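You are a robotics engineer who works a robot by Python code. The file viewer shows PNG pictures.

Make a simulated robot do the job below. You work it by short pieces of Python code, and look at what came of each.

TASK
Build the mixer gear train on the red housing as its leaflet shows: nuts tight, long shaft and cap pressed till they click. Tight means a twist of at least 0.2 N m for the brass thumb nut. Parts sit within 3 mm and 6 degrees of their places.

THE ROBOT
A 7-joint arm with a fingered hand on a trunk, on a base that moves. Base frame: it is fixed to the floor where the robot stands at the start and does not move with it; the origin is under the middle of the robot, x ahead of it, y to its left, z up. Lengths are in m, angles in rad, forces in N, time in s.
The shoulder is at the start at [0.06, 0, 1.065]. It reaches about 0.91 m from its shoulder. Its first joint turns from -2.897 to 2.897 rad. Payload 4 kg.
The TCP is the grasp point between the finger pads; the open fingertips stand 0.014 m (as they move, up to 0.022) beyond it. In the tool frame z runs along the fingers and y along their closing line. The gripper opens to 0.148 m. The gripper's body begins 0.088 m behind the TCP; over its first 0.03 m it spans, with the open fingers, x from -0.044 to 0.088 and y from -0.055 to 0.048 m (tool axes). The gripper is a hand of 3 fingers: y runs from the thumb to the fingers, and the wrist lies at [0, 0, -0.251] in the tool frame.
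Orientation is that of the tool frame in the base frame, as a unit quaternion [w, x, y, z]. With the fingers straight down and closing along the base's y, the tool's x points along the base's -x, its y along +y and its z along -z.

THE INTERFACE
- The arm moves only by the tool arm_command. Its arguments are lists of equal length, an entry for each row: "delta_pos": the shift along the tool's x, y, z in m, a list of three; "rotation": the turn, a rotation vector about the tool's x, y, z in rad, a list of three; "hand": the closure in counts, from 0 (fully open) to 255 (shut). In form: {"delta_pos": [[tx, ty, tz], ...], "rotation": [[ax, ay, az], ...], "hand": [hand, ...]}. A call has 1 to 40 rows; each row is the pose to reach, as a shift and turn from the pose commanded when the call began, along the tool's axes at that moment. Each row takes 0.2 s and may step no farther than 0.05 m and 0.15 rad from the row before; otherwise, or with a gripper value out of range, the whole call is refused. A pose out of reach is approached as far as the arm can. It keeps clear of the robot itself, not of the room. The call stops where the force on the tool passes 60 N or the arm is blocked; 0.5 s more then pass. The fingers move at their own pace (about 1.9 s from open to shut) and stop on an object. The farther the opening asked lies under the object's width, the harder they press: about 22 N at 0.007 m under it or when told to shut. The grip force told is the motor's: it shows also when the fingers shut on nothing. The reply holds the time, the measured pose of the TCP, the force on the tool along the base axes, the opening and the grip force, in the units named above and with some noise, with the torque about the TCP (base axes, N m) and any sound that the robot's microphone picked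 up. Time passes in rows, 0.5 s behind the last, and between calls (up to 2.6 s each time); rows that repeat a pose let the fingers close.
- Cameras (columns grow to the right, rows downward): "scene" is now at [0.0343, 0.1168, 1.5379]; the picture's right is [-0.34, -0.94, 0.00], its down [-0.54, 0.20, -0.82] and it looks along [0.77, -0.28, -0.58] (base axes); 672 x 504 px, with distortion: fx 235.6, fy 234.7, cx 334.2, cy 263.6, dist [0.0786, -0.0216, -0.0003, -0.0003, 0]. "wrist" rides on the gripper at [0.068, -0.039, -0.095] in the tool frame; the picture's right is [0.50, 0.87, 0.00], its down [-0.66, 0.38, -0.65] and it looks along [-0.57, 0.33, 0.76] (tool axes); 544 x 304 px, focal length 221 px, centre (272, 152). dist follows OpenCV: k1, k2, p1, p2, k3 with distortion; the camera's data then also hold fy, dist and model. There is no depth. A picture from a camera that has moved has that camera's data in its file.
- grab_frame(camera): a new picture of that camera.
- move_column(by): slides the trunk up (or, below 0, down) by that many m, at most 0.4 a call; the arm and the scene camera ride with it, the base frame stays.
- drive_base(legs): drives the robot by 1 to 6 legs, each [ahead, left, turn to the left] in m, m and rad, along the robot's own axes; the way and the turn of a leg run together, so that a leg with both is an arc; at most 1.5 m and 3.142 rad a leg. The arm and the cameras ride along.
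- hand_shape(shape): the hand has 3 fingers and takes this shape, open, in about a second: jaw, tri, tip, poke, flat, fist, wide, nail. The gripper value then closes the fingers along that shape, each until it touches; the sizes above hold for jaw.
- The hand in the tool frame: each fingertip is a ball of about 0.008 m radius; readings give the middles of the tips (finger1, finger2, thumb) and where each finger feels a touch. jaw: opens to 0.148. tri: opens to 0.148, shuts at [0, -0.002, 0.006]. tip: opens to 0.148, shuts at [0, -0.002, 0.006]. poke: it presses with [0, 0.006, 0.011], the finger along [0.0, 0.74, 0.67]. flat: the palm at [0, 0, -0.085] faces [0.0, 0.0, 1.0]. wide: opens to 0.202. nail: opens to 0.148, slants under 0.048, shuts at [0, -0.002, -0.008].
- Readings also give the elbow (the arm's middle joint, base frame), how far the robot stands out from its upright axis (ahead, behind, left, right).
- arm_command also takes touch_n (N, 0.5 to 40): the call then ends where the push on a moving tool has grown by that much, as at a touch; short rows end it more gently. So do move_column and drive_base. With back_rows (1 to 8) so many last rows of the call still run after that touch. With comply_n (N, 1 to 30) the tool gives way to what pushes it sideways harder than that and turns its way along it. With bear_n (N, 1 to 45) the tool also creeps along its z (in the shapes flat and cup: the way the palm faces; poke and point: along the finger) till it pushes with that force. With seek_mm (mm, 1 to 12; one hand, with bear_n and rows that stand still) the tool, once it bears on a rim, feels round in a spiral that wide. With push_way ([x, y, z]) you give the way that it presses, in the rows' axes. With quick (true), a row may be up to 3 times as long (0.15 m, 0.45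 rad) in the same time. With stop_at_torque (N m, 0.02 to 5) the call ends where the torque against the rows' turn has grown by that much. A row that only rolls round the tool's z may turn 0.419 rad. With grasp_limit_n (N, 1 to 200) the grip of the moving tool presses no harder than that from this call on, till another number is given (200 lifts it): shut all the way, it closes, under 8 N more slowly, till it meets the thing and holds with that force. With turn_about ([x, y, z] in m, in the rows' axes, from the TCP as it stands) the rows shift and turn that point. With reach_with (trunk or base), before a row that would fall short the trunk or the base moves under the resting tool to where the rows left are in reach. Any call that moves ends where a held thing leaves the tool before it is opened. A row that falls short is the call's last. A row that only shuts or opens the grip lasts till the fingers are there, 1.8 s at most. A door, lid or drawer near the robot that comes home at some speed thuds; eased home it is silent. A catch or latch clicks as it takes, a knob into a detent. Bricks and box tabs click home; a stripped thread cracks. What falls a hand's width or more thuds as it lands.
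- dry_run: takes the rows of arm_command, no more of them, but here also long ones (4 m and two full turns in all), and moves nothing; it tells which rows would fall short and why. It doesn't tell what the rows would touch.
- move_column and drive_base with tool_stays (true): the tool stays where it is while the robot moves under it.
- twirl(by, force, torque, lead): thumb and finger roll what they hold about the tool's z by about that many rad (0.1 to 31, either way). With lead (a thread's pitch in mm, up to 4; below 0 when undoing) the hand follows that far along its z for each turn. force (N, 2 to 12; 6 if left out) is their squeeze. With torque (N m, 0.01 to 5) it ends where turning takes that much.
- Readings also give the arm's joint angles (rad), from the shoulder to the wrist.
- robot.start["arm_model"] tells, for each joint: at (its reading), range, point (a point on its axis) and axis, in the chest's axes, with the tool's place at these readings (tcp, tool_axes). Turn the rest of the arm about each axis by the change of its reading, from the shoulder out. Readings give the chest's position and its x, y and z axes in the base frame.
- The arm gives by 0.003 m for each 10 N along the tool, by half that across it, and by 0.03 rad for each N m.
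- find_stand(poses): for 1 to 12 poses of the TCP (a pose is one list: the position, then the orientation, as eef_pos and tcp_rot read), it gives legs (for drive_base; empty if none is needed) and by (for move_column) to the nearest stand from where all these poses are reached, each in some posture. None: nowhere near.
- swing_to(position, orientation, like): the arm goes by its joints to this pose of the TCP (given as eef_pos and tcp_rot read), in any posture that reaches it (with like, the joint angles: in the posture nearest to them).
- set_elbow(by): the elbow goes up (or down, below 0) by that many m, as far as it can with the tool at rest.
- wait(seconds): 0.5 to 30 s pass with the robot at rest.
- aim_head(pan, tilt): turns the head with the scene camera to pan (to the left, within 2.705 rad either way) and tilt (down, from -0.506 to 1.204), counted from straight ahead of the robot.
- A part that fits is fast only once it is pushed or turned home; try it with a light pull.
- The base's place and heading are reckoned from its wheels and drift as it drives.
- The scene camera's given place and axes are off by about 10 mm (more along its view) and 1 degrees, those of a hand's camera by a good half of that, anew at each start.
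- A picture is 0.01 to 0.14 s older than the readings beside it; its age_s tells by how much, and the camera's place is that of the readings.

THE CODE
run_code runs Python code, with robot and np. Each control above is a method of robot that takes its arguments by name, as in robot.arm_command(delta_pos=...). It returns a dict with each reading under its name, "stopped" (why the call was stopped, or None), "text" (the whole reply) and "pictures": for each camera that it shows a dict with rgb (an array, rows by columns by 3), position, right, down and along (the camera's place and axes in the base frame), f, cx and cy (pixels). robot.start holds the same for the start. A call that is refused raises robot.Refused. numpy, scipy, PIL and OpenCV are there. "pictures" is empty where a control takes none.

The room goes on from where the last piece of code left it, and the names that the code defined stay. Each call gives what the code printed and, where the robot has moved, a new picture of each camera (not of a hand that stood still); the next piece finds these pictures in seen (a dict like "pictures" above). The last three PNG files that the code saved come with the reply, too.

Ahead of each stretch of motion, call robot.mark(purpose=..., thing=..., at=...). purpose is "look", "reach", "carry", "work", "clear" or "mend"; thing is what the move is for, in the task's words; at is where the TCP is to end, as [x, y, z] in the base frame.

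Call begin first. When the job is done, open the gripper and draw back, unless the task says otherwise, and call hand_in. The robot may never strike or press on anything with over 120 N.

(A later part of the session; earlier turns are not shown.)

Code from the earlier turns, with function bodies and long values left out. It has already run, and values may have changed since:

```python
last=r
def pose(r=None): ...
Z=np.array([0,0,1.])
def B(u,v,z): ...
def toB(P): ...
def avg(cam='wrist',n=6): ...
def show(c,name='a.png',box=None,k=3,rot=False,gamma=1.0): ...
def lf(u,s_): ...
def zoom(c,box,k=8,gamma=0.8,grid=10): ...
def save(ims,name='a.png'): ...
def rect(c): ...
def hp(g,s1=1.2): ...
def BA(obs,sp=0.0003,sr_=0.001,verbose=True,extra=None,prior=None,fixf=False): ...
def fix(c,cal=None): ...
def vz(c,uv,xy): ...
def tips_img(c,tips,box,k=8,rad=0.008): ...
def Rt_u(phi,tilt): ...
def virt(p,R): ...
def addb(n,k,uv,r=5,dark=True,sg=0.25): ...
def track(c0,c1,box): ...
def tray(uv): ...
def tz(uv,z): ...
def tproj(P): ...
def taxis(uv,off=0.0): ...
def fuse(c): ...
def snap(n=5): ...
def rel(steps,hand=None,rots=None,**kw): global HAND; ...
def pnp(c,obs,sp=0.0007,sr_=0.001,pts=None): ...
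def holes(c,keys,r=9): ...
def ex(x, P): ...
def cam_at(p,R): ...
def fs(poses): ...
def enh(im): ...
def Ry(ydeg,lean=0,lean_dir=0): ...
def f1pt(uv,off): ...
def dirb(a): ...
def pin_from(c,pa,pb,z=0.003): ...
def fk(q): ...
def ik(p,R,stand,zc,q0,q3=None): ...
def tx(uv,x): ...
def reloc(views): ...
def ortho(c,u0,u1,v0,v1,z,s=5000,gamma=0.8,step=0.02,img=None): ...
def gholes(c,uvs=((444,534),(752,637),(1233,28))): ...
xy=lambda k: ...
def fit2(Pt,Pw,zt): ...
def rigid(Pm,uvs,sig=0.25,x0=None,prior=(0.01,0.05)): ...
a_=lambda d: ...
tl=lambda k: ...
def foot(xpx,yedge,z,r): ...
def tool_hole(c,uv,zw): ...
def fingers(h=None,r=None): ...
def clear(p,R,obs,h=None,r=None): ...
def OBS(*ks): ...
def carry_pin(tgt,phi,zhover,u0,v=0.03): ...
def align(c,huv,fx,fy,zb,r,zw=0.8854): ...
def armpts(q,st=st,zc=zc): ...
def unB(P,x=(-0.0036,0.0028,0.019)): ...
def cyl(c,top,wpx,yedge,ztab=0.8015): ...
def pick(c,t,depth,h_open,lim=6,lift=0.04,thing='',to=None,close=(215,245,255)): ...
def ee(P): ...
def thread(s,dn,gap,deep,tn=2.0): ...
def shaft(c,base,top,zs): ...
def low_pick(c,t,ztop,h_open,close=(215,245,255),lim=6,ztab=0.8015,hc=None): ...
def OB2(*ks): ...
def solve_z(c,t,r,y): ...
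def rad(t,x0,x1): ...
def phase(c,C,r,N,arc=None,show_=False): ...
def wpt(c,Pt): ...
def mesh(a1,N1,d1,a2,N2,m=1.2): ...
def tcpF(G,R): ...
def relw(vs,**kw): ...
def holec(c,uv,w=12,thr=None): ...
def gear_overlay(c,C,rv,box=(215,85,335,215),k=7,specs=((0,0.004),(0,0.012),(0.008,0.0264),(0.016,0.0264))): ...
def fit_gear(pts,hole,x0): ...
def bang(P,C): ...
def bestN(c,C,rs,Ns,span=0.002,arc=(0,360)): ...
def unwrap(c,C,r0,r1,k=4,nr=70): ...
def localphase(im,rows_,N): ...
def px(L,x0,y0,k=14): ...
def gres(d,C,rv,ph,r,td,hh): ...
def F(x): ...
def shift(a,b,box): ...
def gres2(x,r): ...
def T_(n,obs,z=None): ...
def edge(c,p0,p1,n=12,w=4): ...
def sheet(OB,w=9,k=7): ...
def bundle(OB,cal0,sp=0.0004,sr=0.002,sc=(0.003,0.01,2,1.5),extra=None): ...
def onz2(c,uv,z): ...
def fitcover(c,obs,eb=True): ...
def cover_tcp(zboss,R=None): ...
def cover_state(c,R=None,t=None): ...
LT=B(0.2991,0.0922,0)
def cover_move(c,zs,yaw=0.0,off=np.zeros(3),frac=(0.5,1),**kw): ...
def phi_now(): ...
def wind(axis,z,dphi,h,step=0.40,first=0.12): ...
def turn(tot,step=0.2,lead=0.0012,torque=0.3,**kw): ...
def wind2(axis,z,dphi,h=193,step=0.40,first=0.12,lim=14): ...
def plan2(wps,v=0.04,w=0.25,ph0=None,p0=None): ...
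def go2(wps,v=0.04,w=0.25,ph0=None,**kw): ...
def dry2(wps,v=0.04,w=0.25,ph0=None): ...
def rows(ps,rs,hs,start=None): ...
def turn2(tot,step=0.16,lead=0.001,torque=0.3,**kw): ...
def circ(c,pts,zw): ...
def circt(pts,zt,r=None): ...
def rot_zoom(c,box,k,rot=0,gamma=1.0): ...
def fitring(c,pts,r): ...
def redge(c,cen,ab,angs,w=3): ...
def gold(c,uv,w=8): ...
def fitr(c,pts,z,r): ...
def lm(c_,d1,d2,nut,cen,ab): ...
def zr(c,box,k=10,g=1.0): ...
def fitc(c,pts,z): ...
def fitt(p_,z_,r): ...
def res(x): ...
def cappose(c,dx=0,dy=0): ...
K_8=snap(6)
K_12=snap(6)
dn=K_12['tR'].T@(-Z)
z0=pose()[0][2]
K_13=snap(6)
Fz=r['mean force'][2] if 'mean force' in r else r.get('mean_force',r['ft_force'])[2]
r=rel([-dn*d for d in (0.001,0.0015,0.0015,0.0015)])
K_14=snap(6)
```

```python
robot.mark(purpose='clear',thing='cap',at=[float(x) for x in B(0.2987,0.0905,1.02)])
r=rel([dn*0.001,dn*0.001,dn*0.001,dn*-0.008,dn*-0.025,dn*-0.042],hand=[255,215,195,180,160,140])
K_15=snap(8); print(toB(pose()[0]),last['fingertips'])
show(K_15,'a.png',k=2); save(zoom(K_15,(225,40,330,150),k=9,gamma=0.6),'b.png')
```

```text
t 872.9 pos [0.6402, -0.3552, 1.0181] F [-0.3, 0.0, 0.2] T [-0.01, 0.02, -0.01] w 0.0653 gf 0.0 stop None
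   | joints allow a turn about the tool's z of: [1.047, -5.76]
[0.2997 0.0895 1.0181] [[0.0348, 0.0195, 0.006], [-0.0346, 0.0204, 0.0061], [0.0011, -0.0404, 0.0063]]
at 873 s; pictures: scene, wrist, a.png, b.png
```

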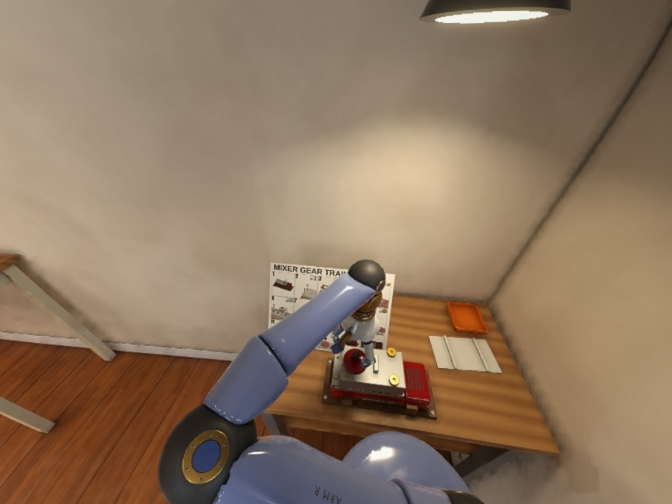

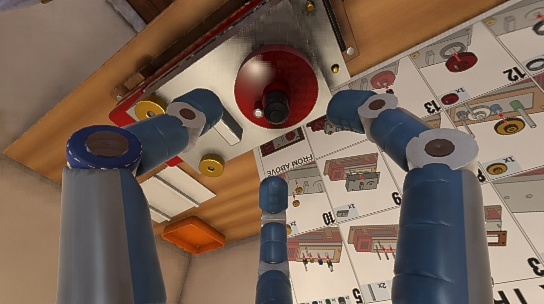

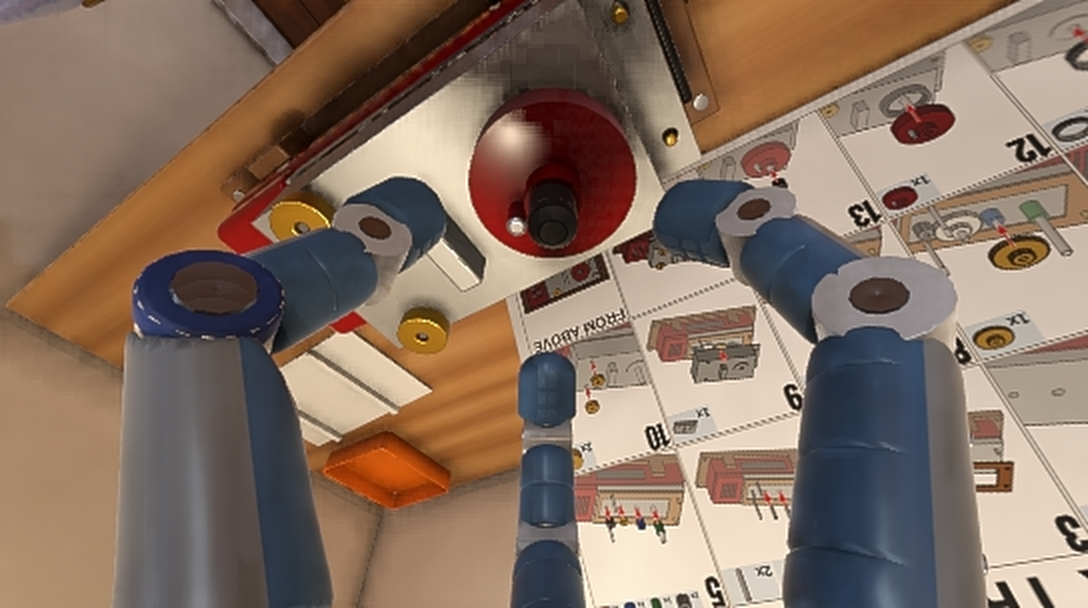

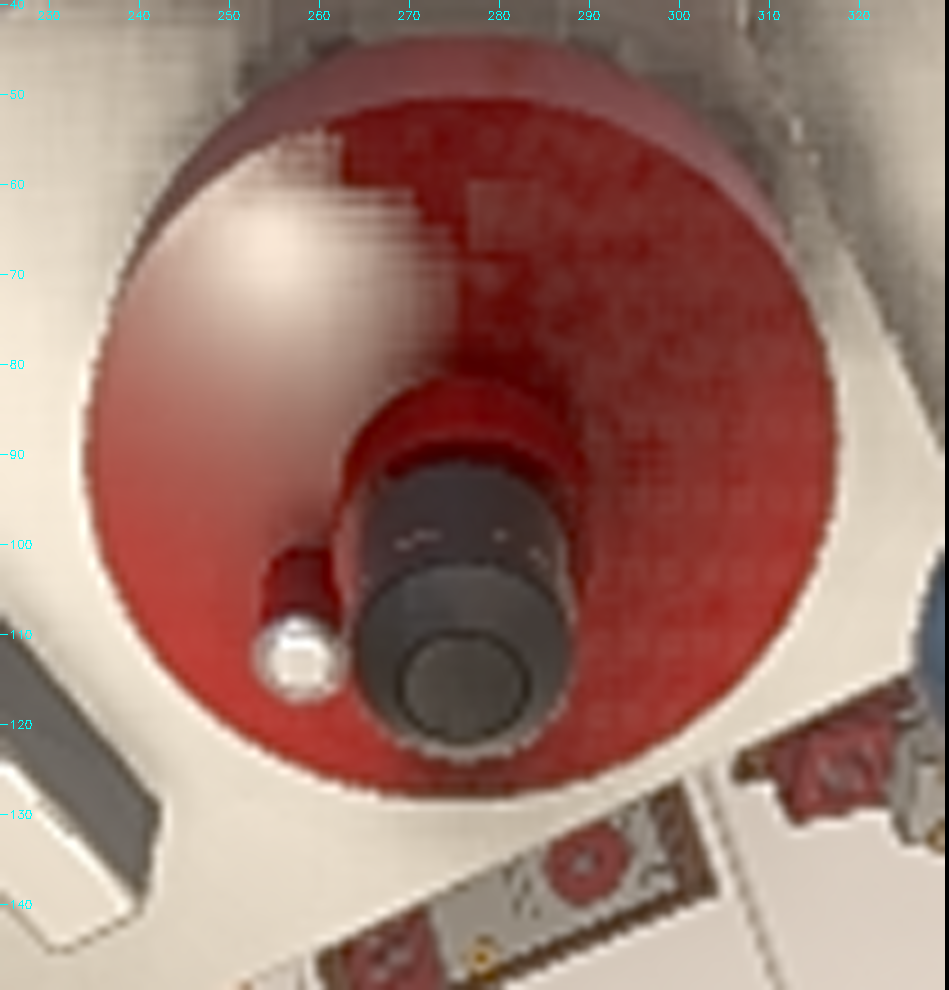

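```python
robot.mark(purpose='clear',thing='gear train',at=[float(x) for x in B(0.16,0.03,1.085)])
wps=[(B(0.26,0.075,1.055),60,70),(B(0.16,0.03,1.085),60,0)]
dry2(wps,v=0.035,w=0.135)
go2(wps,v=0.035,w=0.135)
F_1=snap(6); s=avg('scene',8)
show(s,'a.png',box=(240,250,570,470),k=4); show(F_1,'b.png',k=2,rot=True)
```

```text
7 rows
every row is in reach
fingertips at the last pose, as now bent (base frame): [[0.451, -0.331, 1.078], [0.521, -0.326, 1.078], [0.491, -0.389, 1.078]]
t 874.7 pos [0.4866, -0.3481, 1.0845] F [0.2, 0.5, -1.1] T [0.01, 0.0, 0.04] w 0.1266 gf 0.1 stop None
   | joints allow a turn about the tool's z of: [0.524, -0.175]
[0.1578 0.0302 1.0845] 60.1 [-1.906, 1.166, -1.923, 1.904, -2.08, -1.738, 2.496]
at 875 s; pictures: scene, wrist, a.png, b.png
```

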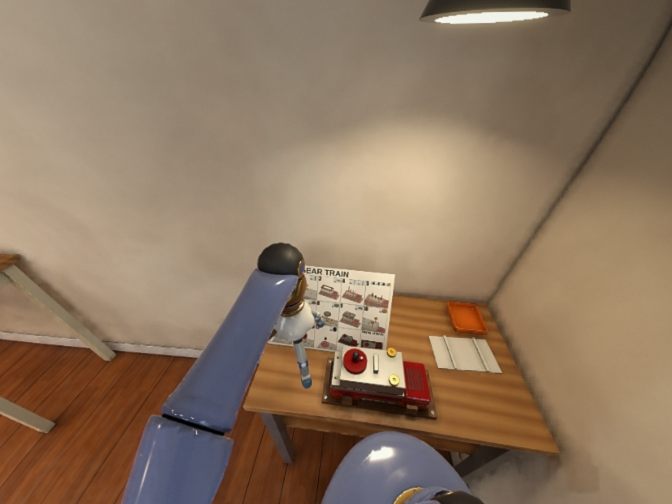

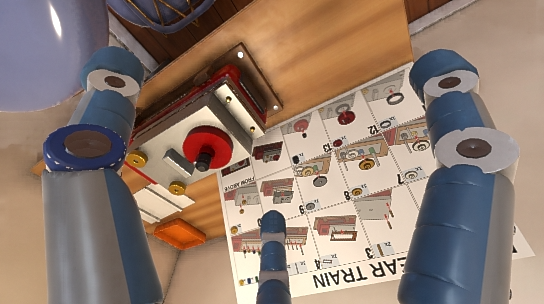

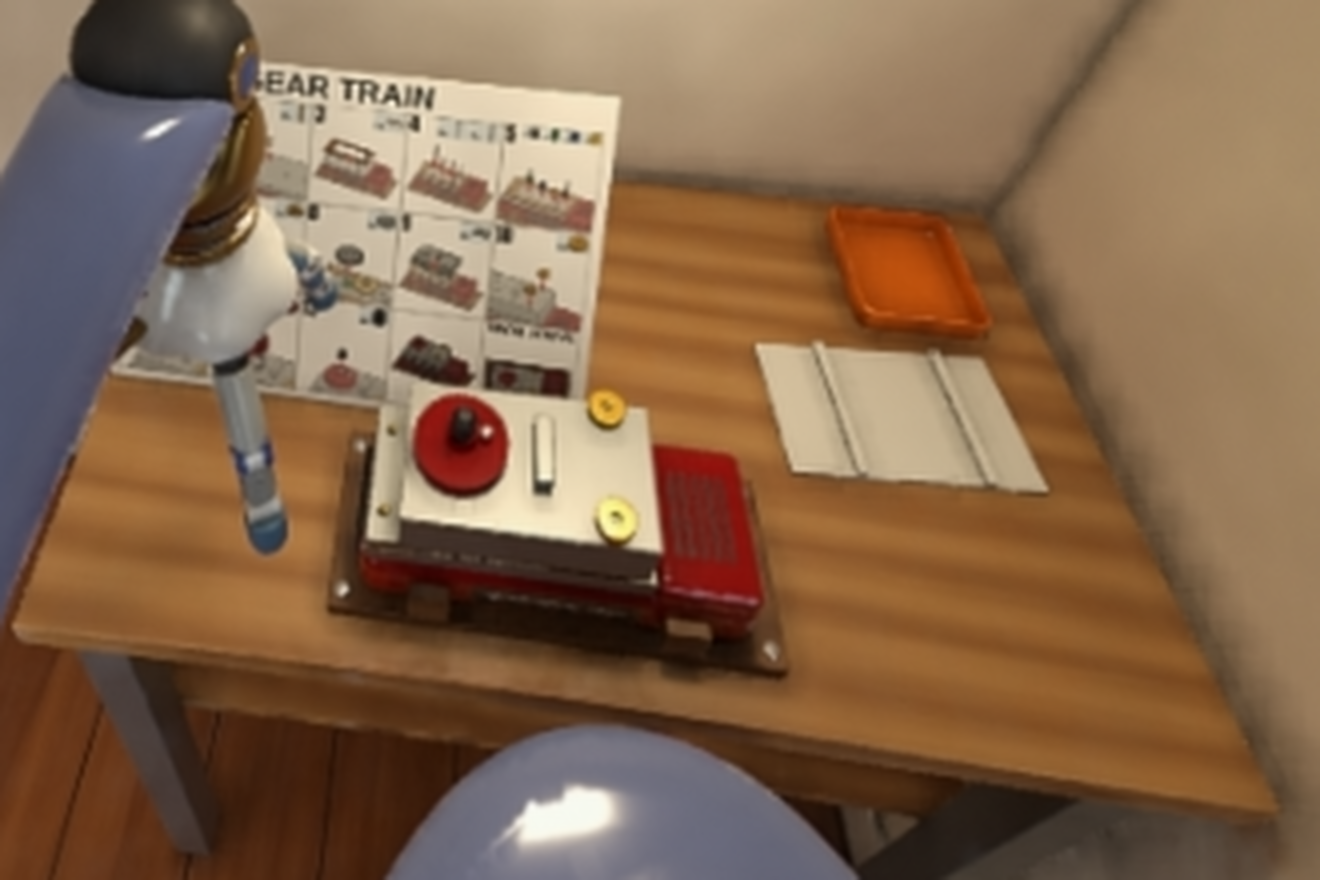

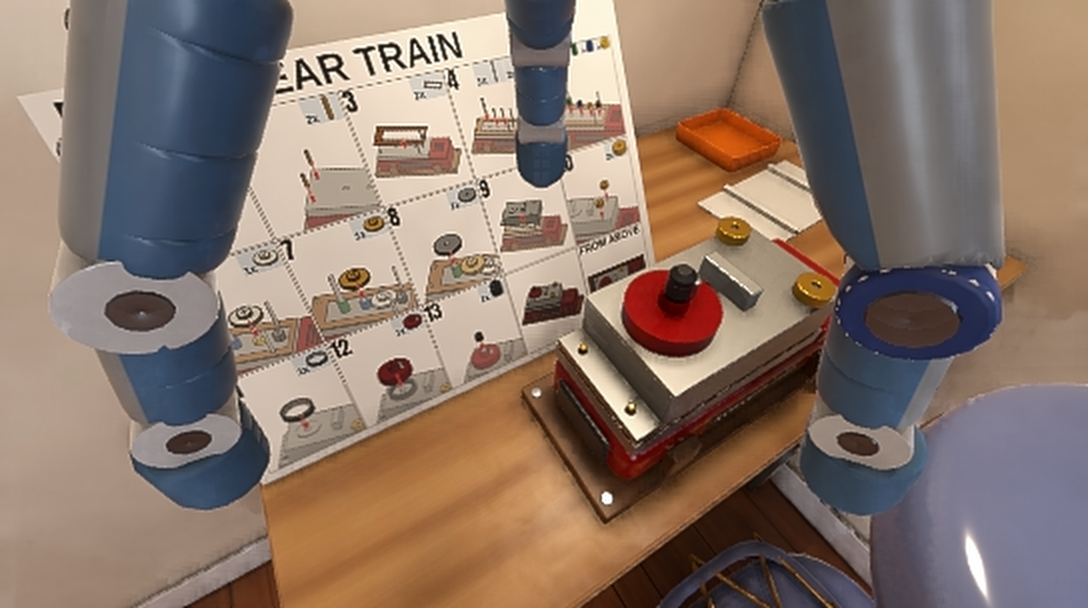

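Request:
hand_in()

```text
Handed in.
```

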